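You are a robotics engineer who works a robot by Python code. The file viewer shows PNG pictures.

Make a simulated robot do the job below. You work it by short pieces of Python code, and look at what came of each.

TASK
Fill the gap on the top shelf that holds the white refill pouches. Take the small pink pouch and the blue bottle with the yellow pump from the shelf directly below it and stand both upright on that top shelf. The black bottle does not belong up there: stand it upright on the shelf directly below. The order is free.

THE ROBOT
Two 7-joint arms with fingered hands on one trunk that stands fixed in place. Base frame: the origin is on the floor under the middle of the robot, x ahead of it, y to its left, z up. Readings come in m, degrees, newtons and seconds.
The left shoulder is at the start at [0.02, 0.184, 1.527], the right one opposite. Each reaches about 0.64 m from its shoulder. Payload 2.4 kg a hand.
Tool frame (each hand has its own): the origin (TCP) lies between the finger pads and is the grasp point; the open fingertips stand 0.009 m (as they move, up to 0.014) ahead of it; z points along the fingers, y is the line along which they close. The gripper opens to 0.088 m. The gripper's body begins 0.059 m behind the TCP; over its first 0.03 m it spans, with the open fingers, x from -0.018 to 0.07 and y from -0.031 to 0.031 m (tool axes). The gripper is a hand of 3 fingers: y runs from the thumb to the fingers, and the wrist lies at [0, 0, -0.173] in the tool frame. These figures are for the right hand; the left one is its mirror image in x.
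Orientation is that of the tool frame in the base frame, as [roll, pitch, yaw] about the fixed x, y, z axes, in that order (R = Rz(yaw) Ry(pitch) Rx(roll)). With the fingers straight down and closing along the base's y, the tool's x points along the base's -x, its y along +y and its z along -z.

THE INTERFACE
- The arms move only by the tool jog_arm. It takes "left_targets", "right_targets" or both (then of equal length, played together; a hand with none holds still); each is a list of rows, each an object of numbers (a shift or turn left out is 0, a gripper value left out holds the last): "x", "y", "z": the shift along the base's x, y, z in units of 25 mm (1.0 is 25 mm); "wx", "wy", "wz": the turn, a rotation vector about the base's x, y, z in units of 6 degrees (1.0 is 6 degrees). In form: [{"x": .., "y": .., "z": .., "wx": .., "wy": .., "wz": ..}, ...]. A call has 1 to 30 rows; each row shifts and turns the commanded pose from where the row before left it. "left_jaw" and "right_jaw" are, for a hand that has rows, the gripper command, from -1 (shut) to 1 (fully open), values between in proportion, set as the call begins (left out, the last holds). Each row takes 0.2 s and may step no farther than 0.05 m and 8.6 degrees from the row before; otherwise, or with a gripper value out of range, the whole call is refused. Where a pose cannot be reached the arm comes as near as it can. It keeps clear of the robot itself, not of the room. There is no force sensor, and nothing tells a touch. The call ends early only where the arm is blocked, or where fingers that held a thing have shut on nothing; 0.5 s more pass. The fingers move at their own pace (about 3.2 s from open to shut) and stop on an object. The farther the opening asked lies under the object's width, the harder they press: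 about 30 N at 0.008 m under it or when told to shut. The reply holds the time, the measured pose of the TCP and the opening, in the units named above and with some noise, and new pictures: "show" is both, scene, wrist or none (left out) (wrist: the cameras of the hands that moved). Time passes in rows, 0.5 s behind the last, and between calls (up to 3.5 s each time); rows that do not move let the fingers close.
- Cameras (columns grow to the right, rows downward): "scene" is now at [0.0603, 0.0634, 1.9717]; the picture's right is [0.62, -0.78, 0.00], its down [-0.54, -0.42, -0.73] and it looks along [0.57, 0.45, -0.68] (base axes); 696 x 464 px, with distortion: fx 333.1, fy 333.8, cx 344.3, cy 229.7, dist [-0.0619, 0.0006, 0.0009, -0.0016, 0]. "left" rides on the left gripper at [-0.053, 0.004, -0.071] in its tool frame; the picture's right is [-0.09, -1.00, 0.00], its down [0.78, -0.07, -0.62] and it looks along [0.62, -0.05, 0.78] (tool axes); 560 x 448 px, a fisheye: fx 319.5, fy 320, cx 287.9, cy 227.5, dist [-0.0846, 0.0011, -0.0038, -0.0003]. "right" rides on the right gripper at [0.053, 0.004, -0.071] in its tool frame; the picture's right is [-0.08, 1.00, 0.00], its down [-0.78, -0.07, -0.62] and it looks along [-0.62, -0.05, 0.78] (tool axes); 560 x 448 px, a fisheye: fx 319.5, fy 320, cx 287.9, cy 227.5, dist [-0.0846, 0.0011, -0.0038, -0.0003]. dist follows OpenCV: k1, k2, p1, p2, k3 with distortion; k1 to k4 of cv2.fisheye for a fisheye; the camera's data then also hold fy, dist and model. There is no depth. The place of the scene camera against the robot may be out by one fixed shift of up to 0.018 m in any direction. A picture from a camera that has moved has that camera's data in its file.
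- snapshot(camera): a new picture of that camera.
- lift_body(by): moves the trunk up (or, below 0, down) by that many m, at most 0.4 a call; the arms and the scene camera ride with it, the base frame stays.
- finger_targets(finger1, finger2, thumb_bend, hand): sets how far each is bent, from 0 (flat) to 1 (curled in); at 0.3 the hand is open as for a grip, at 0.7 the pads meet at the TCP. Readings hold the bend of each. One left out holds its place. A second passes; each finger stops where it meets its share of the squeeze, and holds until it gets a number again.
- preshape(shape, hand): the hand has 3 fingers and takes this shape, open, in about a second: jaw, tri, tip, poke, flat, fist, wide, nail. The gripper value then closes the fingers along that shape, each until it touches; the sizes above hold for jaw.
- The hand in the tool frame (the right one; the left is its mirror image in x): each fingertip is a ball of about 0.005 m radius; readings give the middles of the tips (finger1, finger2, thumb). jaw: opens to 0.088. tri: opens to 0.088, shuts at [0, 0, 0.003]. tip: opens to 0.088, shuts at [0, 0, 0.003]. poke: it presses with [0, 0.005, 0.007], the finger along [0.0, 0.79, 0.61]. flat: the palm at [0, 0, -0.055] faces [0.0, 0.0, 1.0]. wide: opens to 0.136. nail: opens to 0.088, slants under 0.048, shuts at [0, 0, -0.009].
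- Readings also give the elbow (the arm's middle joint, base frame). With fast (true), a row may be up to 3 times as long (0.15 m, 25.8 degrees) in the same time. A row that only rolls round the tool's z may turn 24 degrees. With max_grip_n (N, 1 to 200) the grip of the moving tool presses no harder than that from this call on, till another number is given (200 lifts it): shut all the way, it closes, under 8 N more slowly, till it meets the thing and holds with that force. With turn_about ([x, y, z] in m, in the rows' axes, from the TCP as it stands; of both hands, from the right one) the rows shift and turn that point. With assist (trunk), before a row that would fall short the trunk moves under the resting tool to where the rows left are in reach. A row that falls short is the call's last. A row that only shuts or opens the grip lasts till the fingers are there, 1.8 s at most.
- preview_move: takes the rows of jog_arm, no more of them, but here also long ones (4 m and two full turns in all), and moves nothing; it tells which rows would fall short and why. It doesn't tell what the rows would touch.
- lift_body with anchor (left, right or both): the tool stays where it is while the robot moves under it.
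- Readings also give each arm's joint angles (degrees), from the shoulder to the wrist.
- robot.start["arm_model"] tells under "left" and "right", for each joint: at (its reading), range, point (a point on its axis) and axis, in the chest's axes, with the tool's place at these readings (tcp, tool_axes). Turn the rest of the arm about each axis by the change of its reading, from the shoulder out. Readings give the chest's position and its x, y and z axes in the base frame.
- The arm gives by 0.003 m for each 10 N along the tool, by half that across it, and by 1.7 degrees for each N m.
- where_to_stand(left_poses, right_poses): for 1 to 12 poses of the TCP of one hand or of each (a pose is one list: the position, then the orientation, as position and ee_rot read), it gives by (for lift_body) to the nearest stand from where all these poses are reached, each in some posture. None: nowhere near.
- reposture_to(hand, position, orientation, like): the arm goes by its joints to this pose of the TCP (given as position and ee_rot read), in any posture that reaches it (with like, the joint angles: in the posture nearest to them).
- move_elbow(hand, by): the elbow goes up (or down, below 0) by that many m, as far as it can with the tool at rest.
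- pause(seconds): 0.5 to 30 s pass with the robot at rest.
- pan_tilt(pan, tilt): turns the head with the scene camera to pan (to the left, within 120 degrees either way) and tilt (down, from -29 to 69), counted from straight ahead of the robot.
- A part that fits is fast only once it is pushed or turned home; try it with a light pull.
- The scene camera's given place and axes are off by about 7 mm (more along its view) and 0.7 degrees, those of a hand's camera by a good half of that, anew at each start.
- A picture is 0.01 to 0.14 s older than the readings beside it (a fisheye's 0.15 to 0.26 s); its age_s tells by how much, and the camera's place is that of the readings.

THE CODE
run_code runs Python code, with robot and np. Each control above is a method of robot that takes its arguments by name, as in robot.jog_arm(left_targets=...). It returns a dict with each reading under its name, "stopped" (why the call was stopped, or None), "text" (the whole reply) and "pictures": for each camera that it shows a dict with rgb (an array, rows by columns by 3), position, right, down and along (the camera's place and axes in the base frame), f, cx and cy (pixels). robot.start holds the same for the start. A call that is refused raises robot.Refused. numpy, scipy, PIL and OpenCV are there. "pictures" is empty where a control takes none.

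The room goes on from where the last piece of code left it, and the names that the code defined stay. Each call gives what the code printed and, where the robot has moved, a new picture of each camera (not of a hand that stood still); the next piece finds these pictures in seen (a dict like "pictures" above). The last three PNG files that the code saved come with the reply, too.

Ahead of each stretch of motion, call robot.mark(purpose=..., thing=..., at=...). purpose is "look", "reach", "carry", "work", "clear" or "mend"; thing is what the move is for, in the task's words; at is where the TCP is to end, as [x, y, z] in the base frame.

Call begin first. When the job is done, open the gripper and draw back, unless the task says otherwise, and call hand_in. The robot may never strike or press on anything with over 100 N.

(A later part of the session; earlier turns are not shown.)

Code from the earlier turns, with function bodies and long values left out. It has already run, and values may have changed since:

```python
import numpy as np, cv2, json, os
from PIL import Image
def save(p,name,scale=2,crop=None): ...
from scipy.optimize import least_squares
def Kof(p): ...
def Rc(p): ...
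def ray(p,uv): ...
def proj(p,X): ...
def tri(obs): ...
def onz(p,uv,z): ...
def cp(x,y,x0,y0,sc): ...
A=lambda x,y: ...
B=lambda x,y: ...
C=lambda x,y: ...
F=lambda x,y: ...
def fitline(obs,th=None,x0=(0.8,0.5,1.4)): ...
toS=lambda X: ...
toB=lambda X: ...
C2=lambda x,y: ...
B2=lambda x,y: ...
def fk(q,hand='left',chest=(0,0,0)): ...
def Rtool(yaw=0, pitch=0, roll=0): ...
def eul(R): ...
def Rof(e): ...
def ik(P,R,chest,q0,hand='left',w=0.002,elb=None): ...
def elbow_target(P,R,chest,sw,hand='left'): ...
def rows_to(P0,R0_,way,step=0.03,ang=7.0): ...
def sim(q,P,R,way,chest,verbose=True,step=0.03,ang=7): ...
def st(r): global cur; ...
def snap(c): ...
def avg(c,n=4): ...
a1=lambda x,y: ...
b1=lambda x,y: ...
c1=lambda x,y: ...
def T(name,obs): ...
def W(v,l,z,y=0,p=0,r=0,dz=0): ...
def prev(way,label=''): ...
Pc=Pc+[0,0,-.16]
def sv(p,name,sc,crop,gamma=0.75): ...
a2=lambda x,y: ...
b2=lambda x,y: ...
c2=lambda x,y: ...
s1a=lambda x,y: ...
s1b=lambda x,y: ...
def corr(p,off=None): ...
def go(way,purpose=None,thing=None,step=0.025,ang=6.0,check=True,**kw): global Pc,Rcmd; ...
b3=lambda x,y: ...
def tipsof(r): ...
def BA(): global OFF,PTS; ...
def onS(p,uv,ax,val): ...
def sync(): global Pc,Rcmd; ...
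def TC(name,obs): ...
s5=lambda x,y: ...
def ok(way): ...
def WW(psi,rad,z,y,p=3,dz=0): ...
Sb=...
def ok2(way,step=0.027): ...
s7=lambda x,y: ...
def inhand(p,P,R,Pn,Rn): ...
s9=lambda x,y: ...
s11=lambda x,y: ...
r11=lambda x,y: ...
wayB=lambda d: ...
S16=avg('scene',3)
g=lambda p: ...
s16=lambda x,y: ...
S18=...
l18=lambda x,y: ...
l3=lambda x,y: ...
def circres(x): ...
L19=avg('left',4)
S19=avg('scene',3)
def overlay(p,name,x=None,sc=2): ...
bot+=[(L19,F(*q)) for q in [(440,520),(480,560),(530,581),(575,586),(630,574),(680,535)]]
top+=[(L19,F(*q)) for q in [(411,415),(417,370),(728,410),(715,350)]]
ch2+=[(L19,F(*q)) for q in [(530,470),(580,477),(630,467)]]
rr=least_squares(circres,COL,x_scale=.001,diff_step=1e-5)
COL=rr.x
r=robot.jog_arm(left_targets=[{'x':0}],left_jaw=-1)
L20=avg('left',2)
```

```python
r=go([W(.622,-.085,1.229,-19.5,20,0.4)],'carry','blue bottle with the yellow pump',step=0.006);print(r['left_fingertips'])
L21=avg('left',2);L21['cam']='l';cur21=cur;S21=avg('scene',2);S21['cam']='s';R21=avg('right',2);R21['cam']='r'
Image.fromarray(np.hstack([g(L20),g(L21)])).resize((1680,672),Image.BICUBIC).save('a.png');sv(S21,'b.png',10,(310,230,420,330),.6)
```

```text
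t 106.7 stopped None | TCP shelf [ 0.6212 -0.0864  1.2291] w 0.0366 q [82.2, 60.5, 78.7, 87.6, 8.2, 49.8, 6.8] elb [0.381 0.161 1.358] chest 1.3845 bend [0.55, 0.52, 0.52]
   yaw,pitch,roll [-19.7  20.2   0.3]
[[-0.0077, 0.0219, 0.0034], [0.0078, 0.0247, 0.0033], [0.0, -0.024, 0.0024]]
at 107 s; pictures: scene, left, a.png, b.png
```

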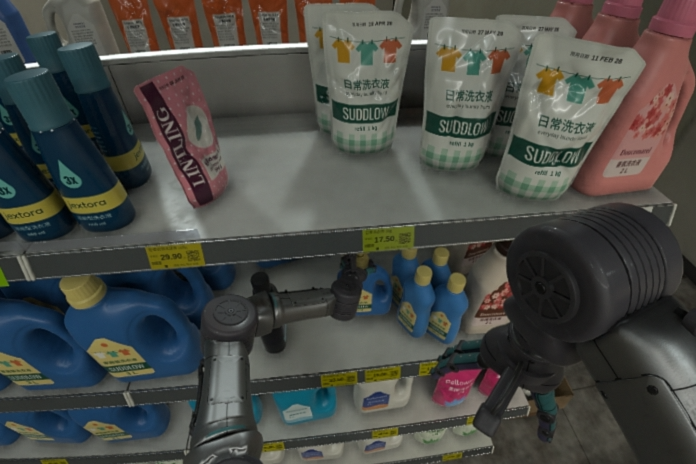

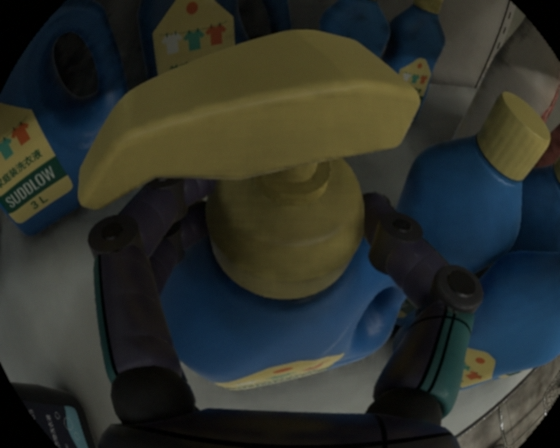

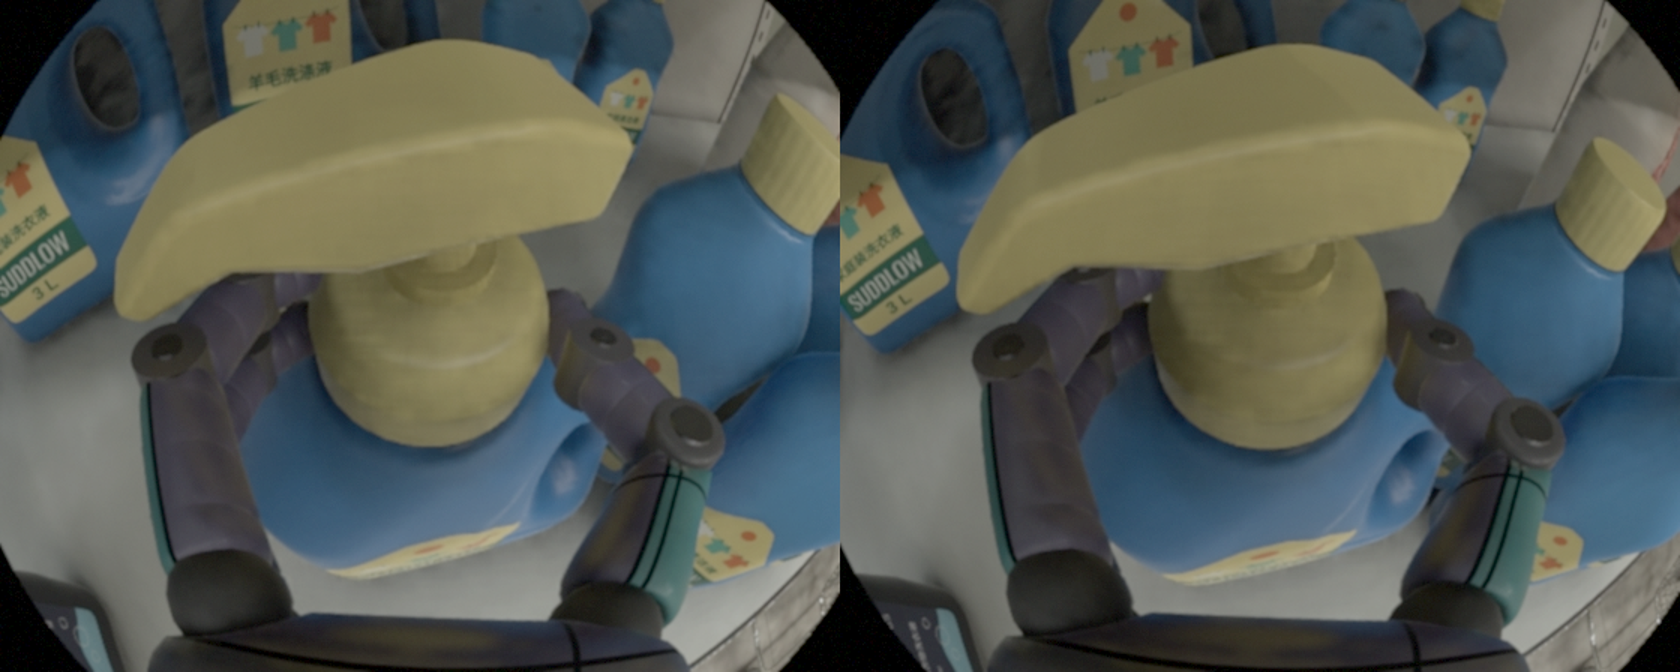

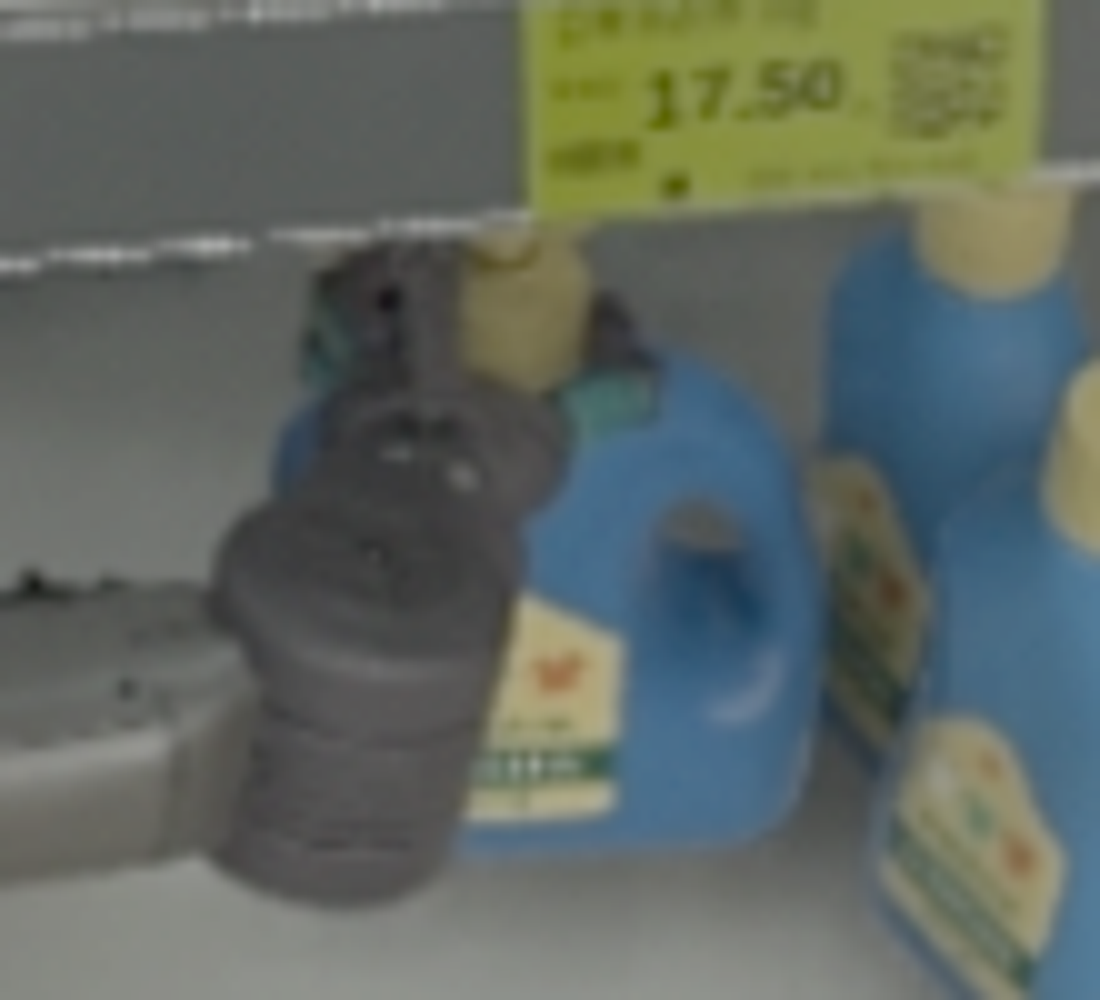

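```python
sync()
wayA=[W(.60,-.066,1.236,-20,20),W(.50,-.055,1.238,-20,20),W(.435,-.085,1.238,-28,20),WW(-50,.195,1.238,-38,20)]
wayB=lambda d:[WW(-50,.207,1.555,-41,20,dz=d),WW(-46,.198,1.61,-41,20,dz=d),WW(-39,.175,1.668,-38,20,dz=d),W(.50,-.005,1.67,-25,20,dz=d),W(.60,.06,1.66,-20,20,dz=d)]
print([toS(w[0]) for w in wayA+wayB(0)])
if ok(wayA+wayB(-.23)):
    r=go(wayA,'carry','blue bottle with the yellow pump',step=0.018);print(r['left_fingertips'])
    L22=snap('left')
    if not r['stopped'] and abs(r['left_width']-.0366)<.003:
        sync();robot.mark(purpose='carry',thing='blue bottle with the yellow pump',at=list(map(float,Pc+[0,0,.23])))
        r=robot.lift_body(by=0.23);st(r);sync();L23=snap('left')
        Image.fromarray(np.hstack([g(L22),g(L23)])).resize((1680,672),Image.BICUBIC).save('a.png')
        ok2(wayB(0),0.02)
```

```text
[array([ 0.6  , -0.066,  1.236]), array([ 0.5  , -0.055,  1.238]), array([ 0.435, -0.085,  1.238]), array([ 0.3964, -0.1325,  1.238 ]), array([ 0.3987, -0.1482,  1.555 ]), array([ 0.4032, -0.1321,  1.61  ]), array([ 0.4071, -0.0932,  1.668 ]), array([ 0.5  , -0.005,  1.67 ]), array([0.6 , 0.06, 1.66])]
every row is in reach
t 110.5 stopped None | TCP shelf [ 0.3967 -0.1322  1.2395] w 0.0366 q [75.8, 58.9, 78.8, 138.7, -3.4, 86.1, 8.6] elb [0.381 0.157 1.345] chest 1.3846 bend [0.55, 0.52, 0.52]
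   yaw,pitch,roll [-37.8  19.5   0.1]
[[-0.0077, 0.0219, 0.0034], [0.0078, 0.0247, 0.0033], [0.0, -0.024, 0.0024]]
t 113.8 stopped None | TCP shelf [ 0.397  -0.1319  1.4681] w 0.0366 q [76.2, 58.7, 78.0, 138.5, -3.6, 86.1, 9.1] elb [0.375 0.154 1.575] chest 1.6145 bend [0.55, 0.52, 0.52]
   yaw,pitch,roll [-37.8  19.5   0.1]
every row is in reach
at 114 s; pictures: scene, right, left, a.png
```

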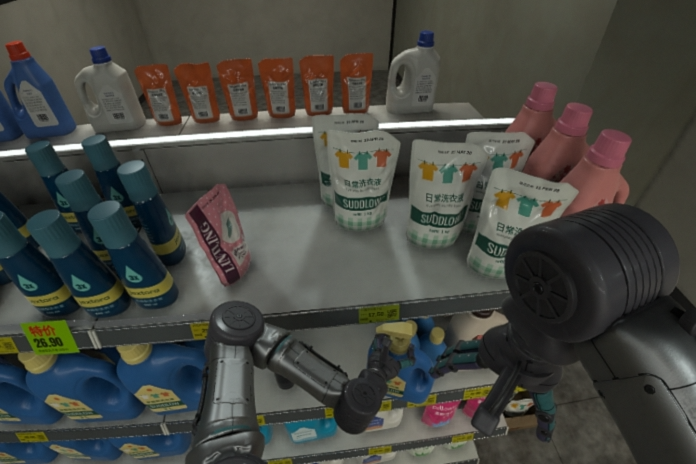

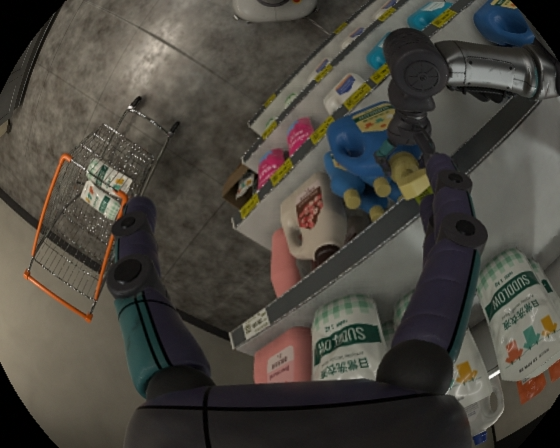

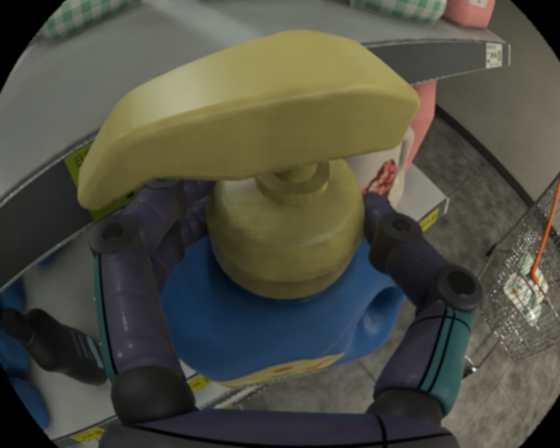

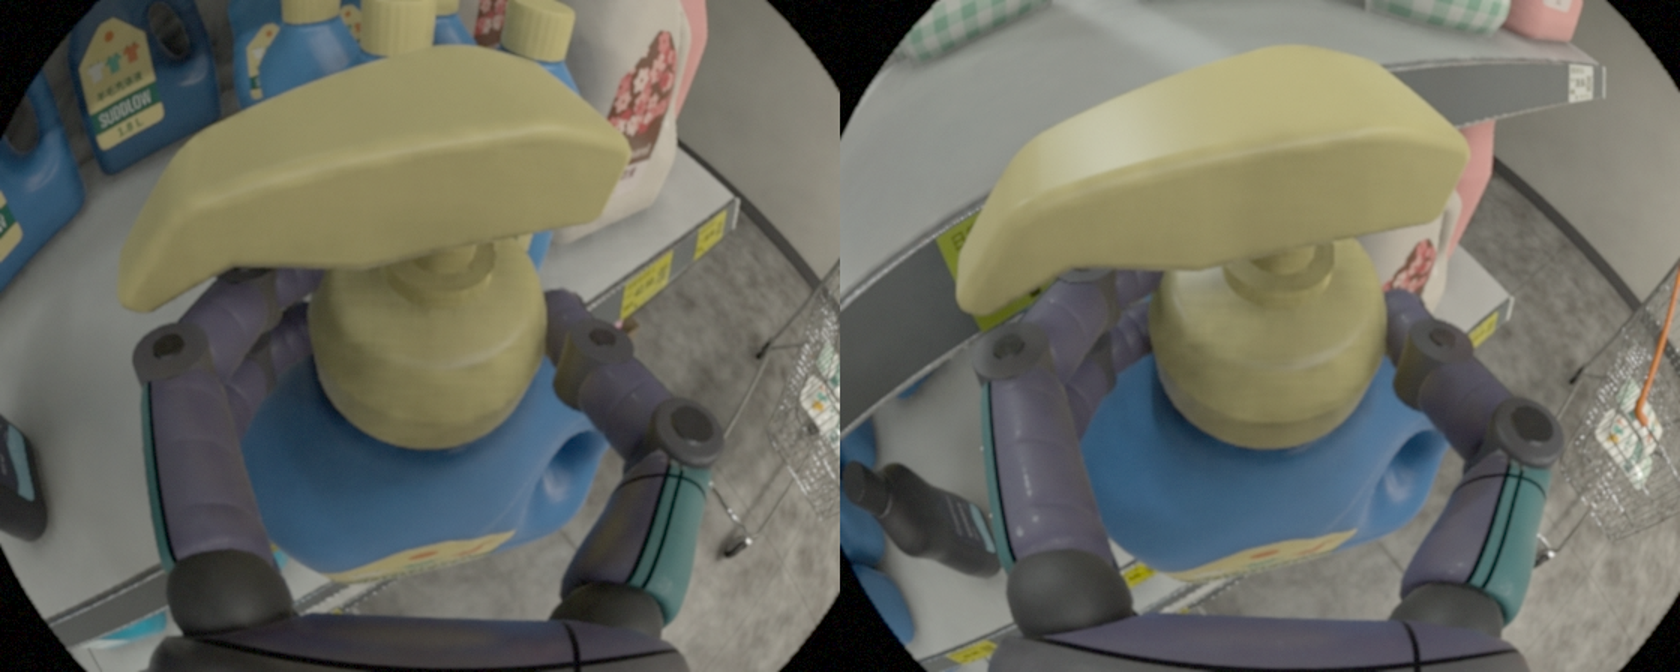

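```python
way=wayB(0)[:-1]+[W(.59,.055,1.662,-20,20),W(.60,.06,1.65,-19.5,19.8)]
r=go(way,'carry','blue bottle with the yellow pump',step=0.021)
L24=snap('left')
if r and not r['stopped'] and abs(r['left_width']-.0366)<.003:
    sync();r=go([W(.60,.06,1.6335,-19.5,19.8,.2)],'carry','blue bottle with the yellow pump',step=0.0045)
L25=snap('left');S25=avg('scene',2);S25['cam']='s';R25=avg('right',2)
Image.fromarray(np.hstack([g(L24),g(L25)])).resize((1680,672),Image.BICUBIC).save('a.png');sv(S25,'b.png',6,(170,160,370,340),.6);sv(R25,'c.png',8,(460,100,560,230),.6)
```

```text
t 119.6 stopped None | TCP shelf [0.6005 0.0622 1.6509] w 0.0366 q [109.4, 92.6, 94.3, 107.0, 50.5, 58.3, -45.2] elb [0.322 0.279 1.621] chest 1.6136 bend [0.55, 0.52, 0.52]
   yaw,pitch,roll [-19.5  20.1  -0.1]
t 120.8 stopped None | TCP shelf [0.5971 0.0609 1.6362] w 0.0366 q [107.9, 93.7, 92.0, 108.8, 47.1, 55.7, -41.6] elb [0.32  0.283 1.618] chest 1.6149 bend [0.55, 0.52, 0.52]
   yaw,pitch,roll [-19.5  19.5   0.1]
at 121 s; pictures: scene, left, a.png, b.png, c.png
```

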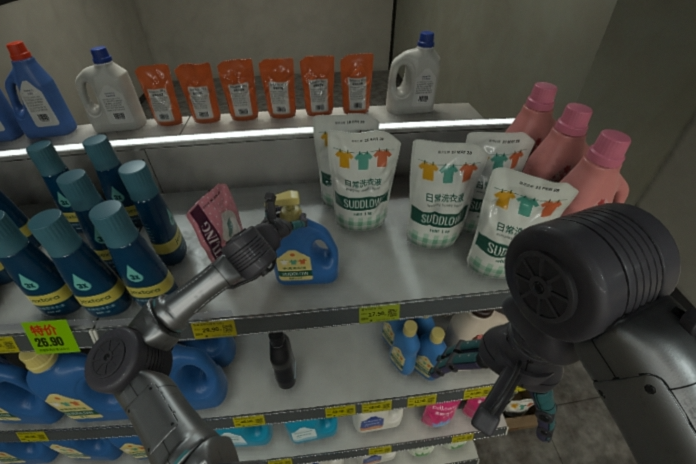

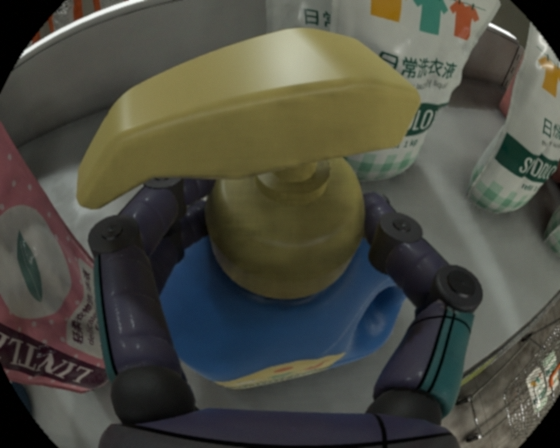

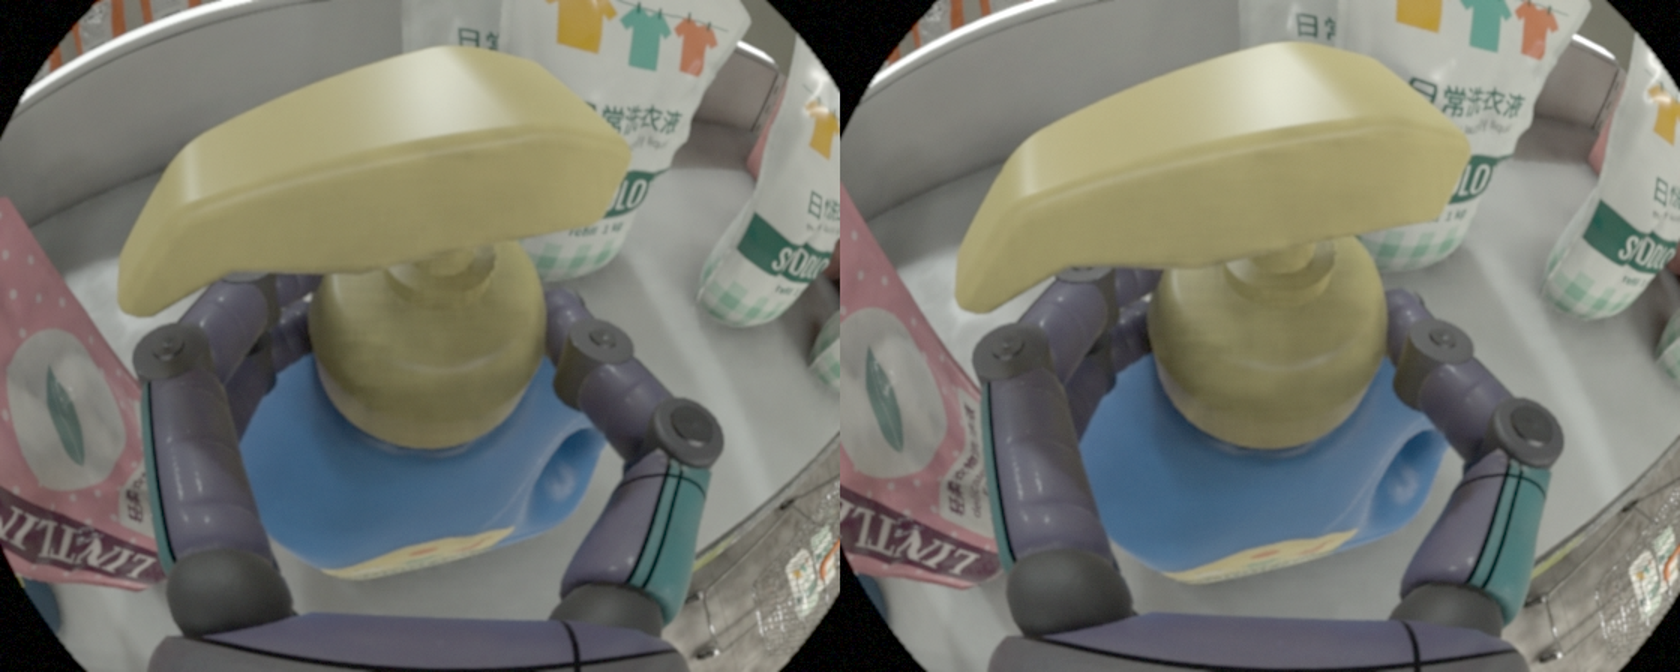

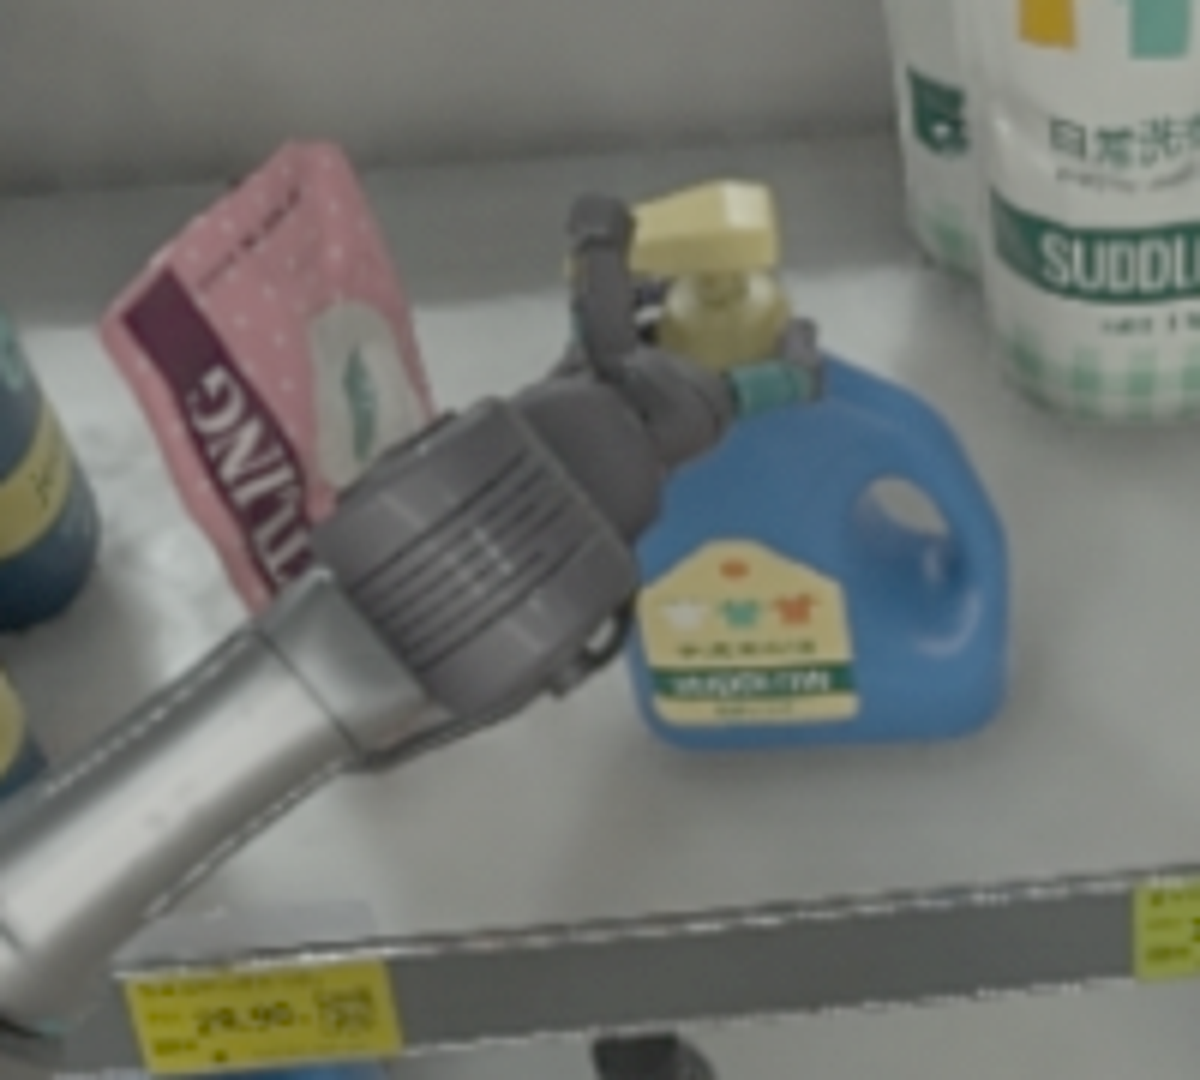

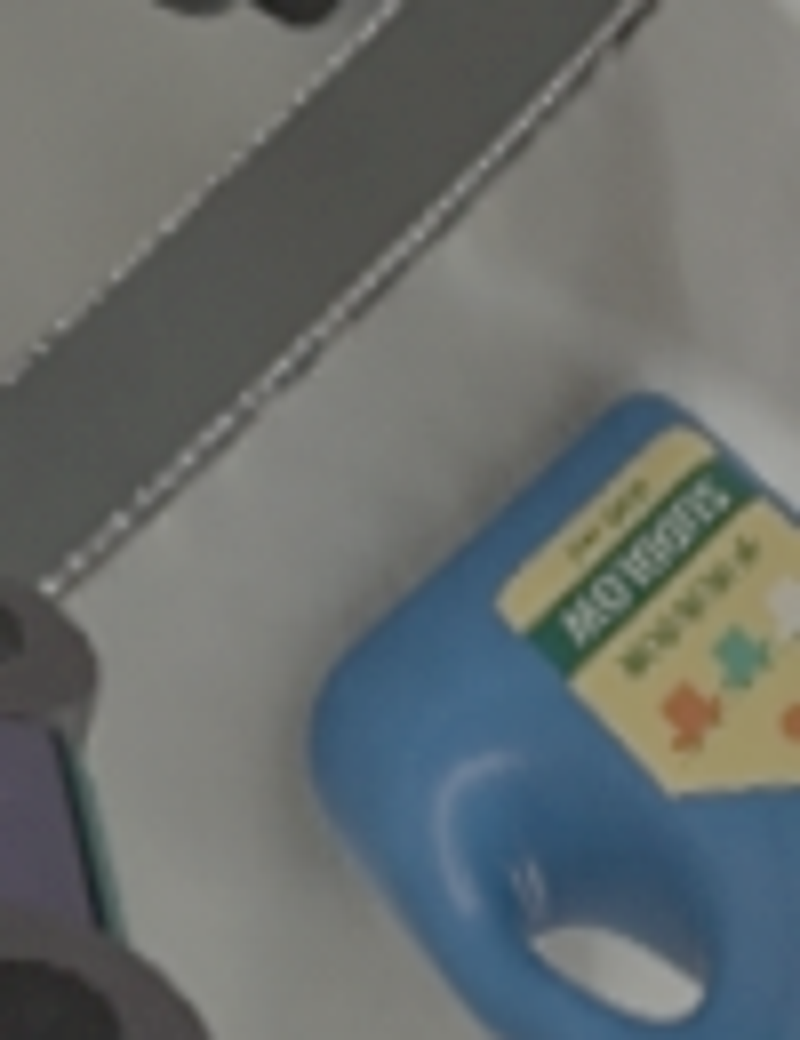

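```python
sync()
way=[W(.565,.072,1.641,-19.5,19.5),W(.53,.075,1.652,-20,20),W(.46,.005,1.665,-24,20)]
robot.mark(purpose='clear',thing='blue bottle with the yellow pump',at=list(map(float,way[-1][0])))
r=robot.jog_arm(left_targets=[{'x':0}],left_jaw=1);st(r);sync()
if r['left_width']>.075:
    r=go(way,step=0.018)
S26=avg('scene',3);S26['cam']='s';L26=avg('left',2);L26['cam']='l';R26=avg('right',2);R26['cam']='r'
sv(S26,'a.png',2,None);sv(L26,'b.png',2,None);sv(R26,'c.png',2,None)
```

```text
t 122.8 stopped None | TCP shelf [0.5994 0.0584 1.6323] w 0.0872 q [107.7, 93.7, 91.7, 108.6, 47.0, 55.3, -41.2] elb [0.32  0.283 1.618] chest 1.6144 bend [0.29, 0.3, 0.3]
   yaw,pitch,roll [-19.4  19.6  -0.1]
t 126.2 stopped None | TCP shelf [0.4585 0.006  1.6652] w 0.0872 q [112.3, 89.8, 103.6, 140.7, 52.6, 86.2, -25.0] elb [0.327 0.27  1.631] chest 1.616 bend [0.29, 0.3, 0.3]
   yaw,pitch,roll [-23.9  20.    0.3]
at 126 s; pictures: scene, left, a.png, b.png, c.png
```

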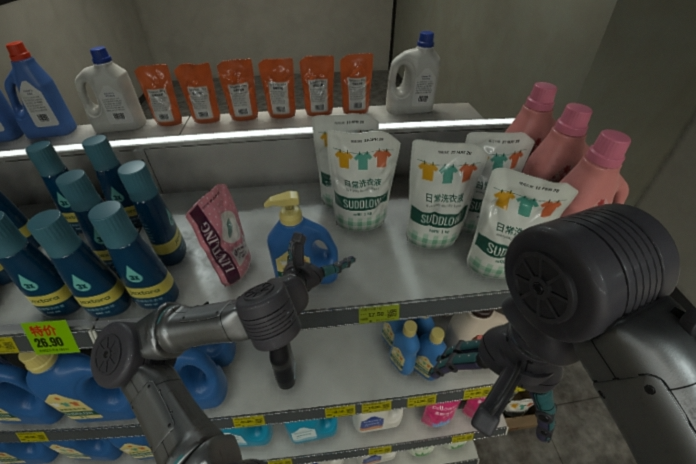

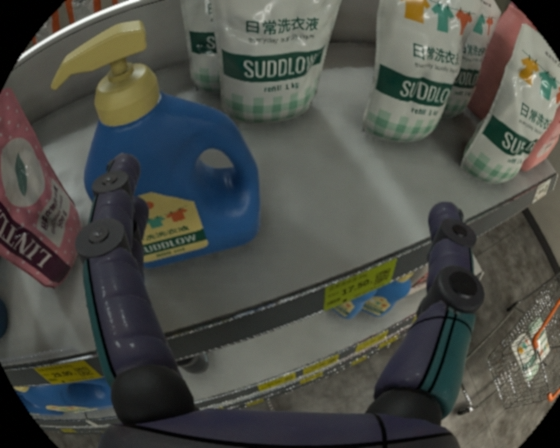

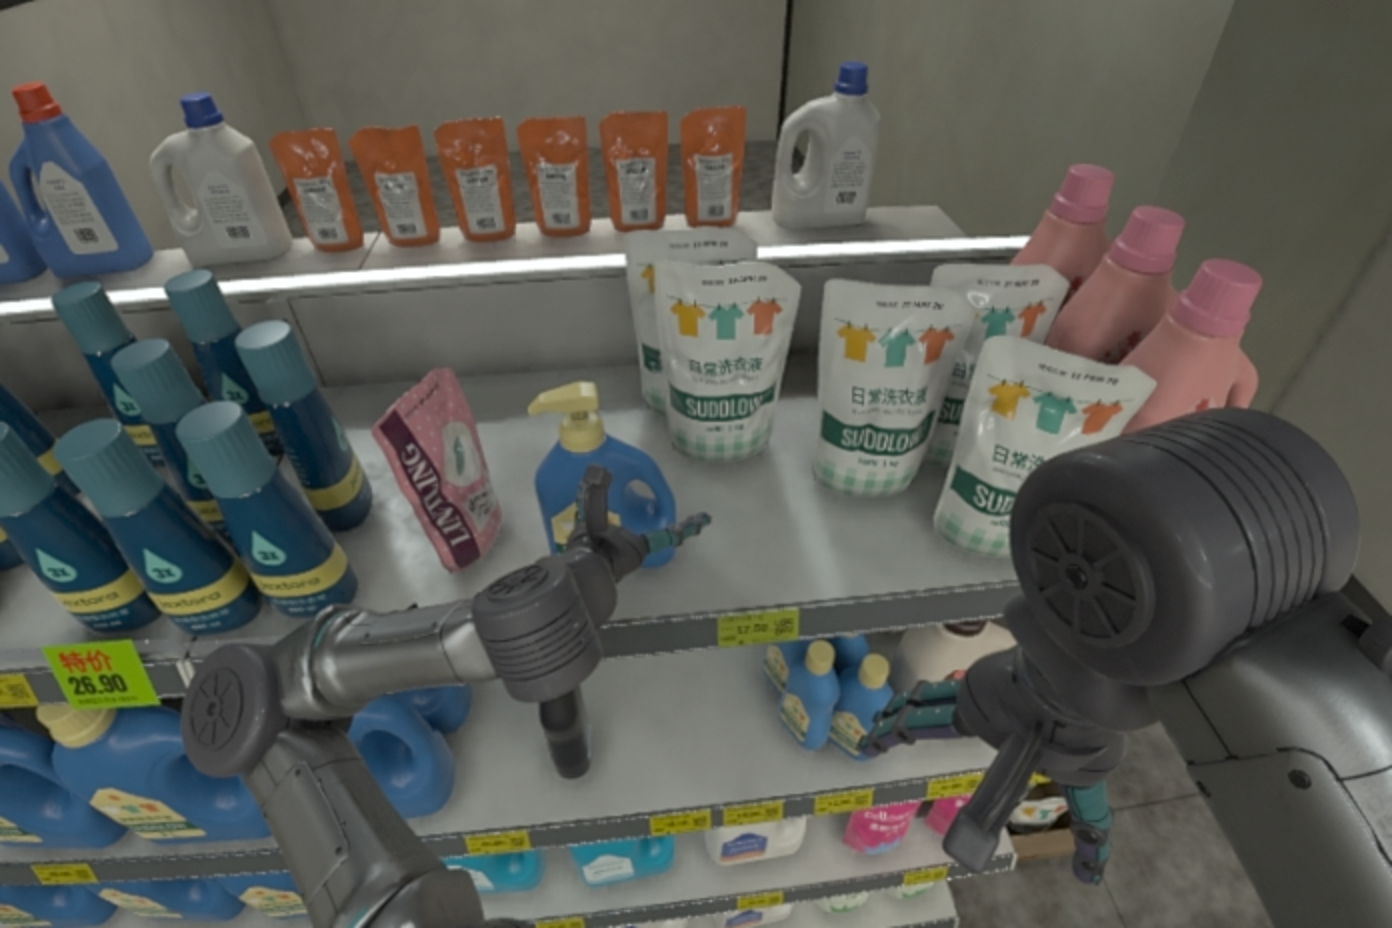

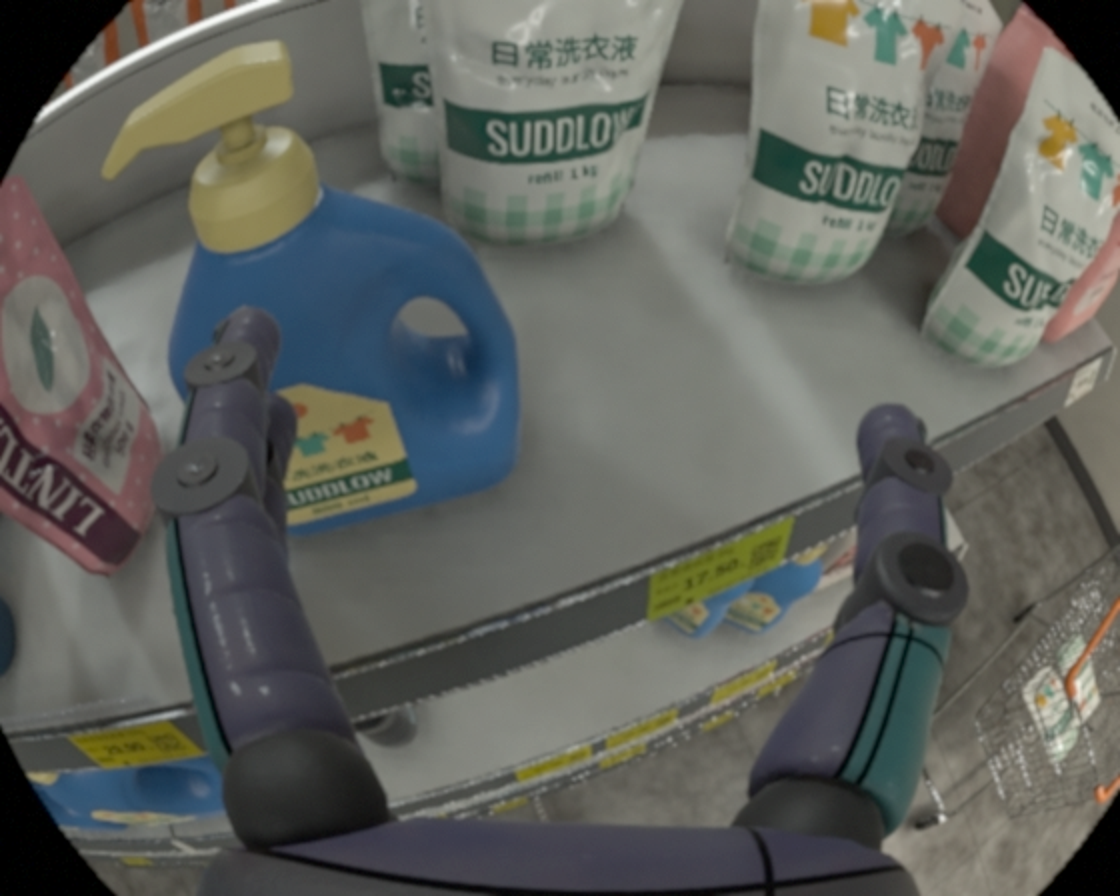

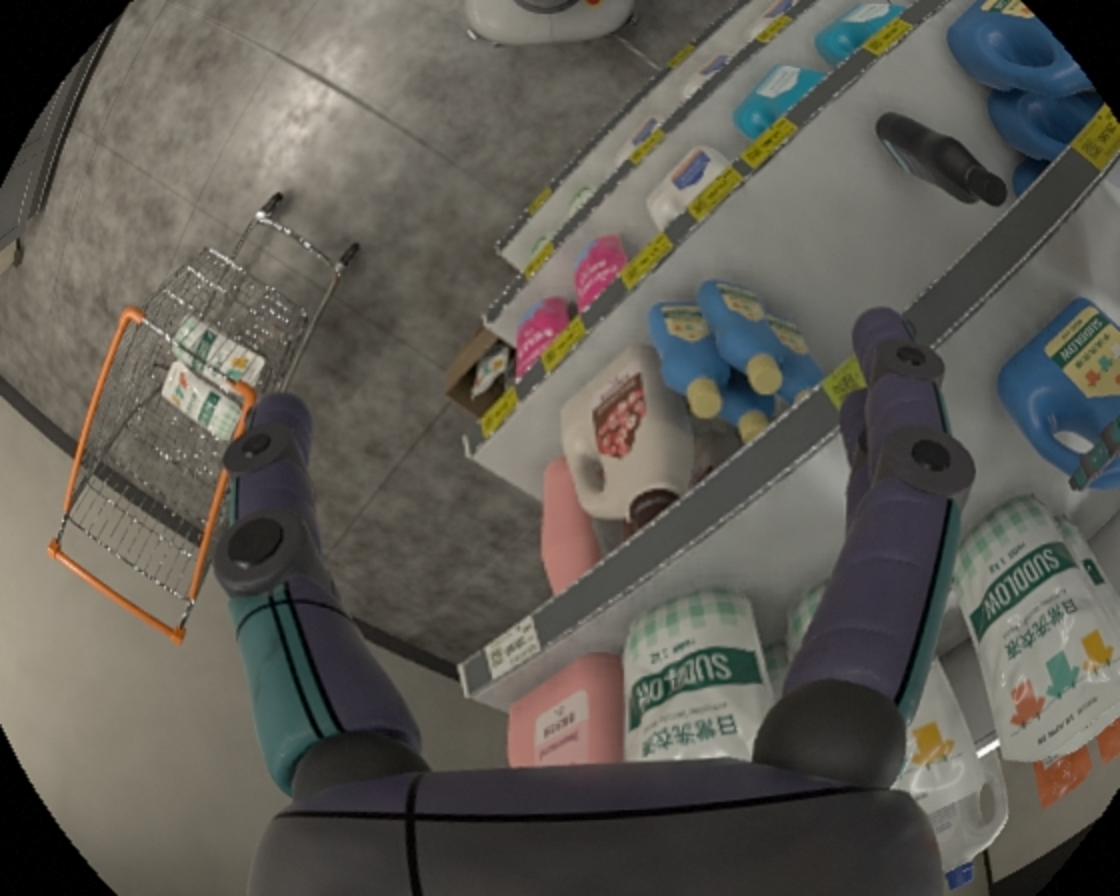

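```python
a=TC('near top',[(S16,(134,89)),(S26,F(373,431))]);b=TC('far top',[(S16,(191,69)),(S26,F(451,370))]);c=TC('near bottom',[(S16,(195,208)),(S26,F(451,571)),(L26,F(106,575))])
print('near edge tilt',np.degrees(np.arctan2(np.linalg.norm((a-c)[:2]),(a-c)[2])))
TC('black cap',[(R26,F(995,194)),(S18,s16(346,290))])
d_=np.abs(g(S26).astype(int)-g(Sb).astype(int)).clip(0,85).astype(np.uint8)*3;save(d_,'a.png',2)
```

```text
near top [0.5766 0.2466 1.6671] [0.0006 0.0006]
far top [0.6775 0.1935 1.6595] [0.0011 0.0011]
near bottom [0.58   0.2278 1.4508] [0.002  0.0018 0.0014]
near edge tilt 5.03654912665075
black cap [0.557  0.1414 1.2684] [0.0006 0.0006]
at 126 s; pictures: a.png
```

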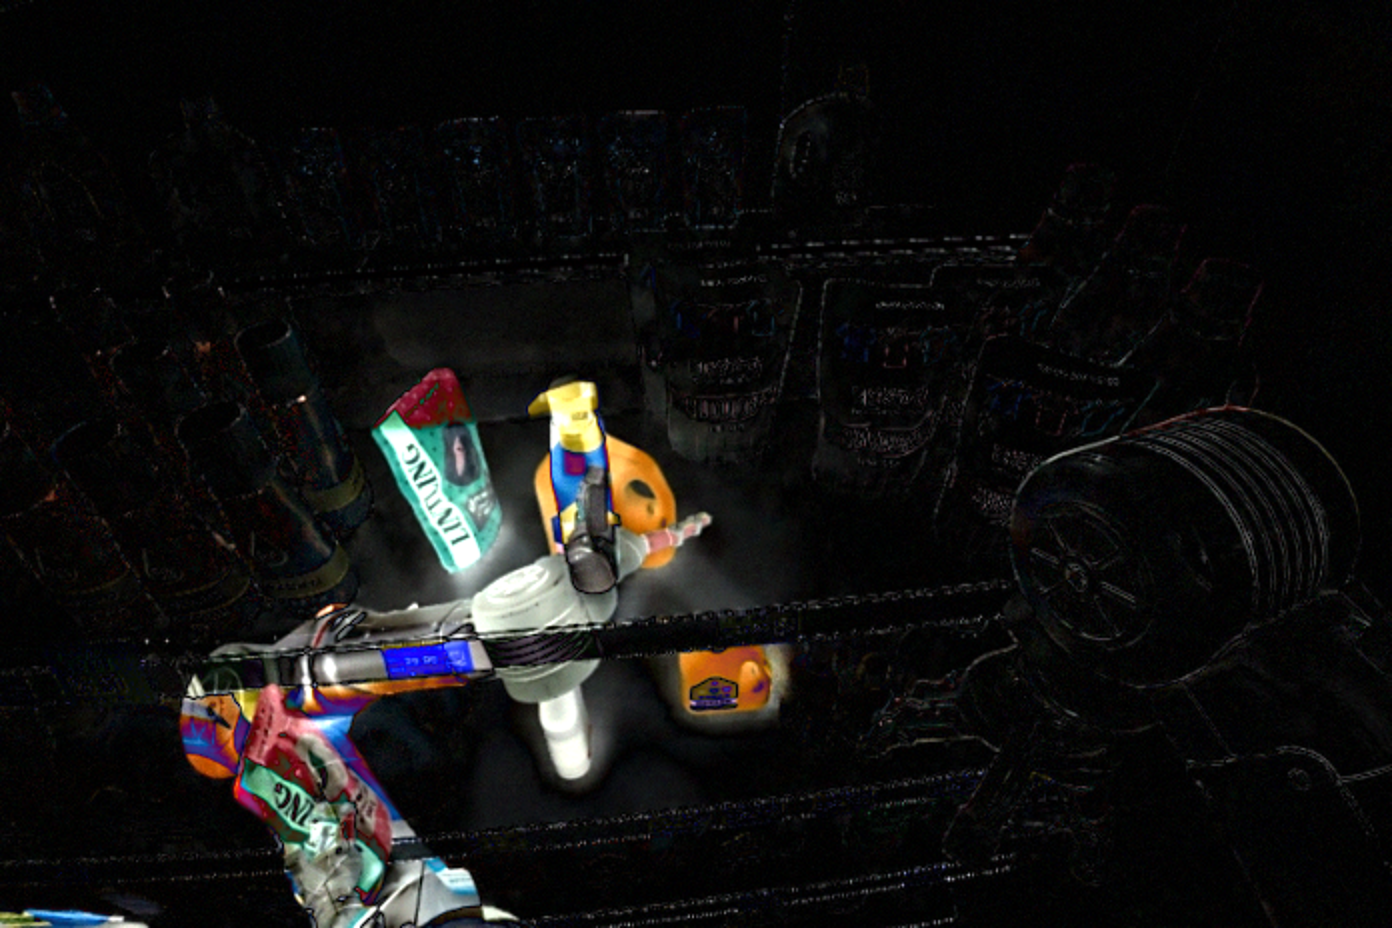

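Request:
hand_in()

```text
Handed in.
```

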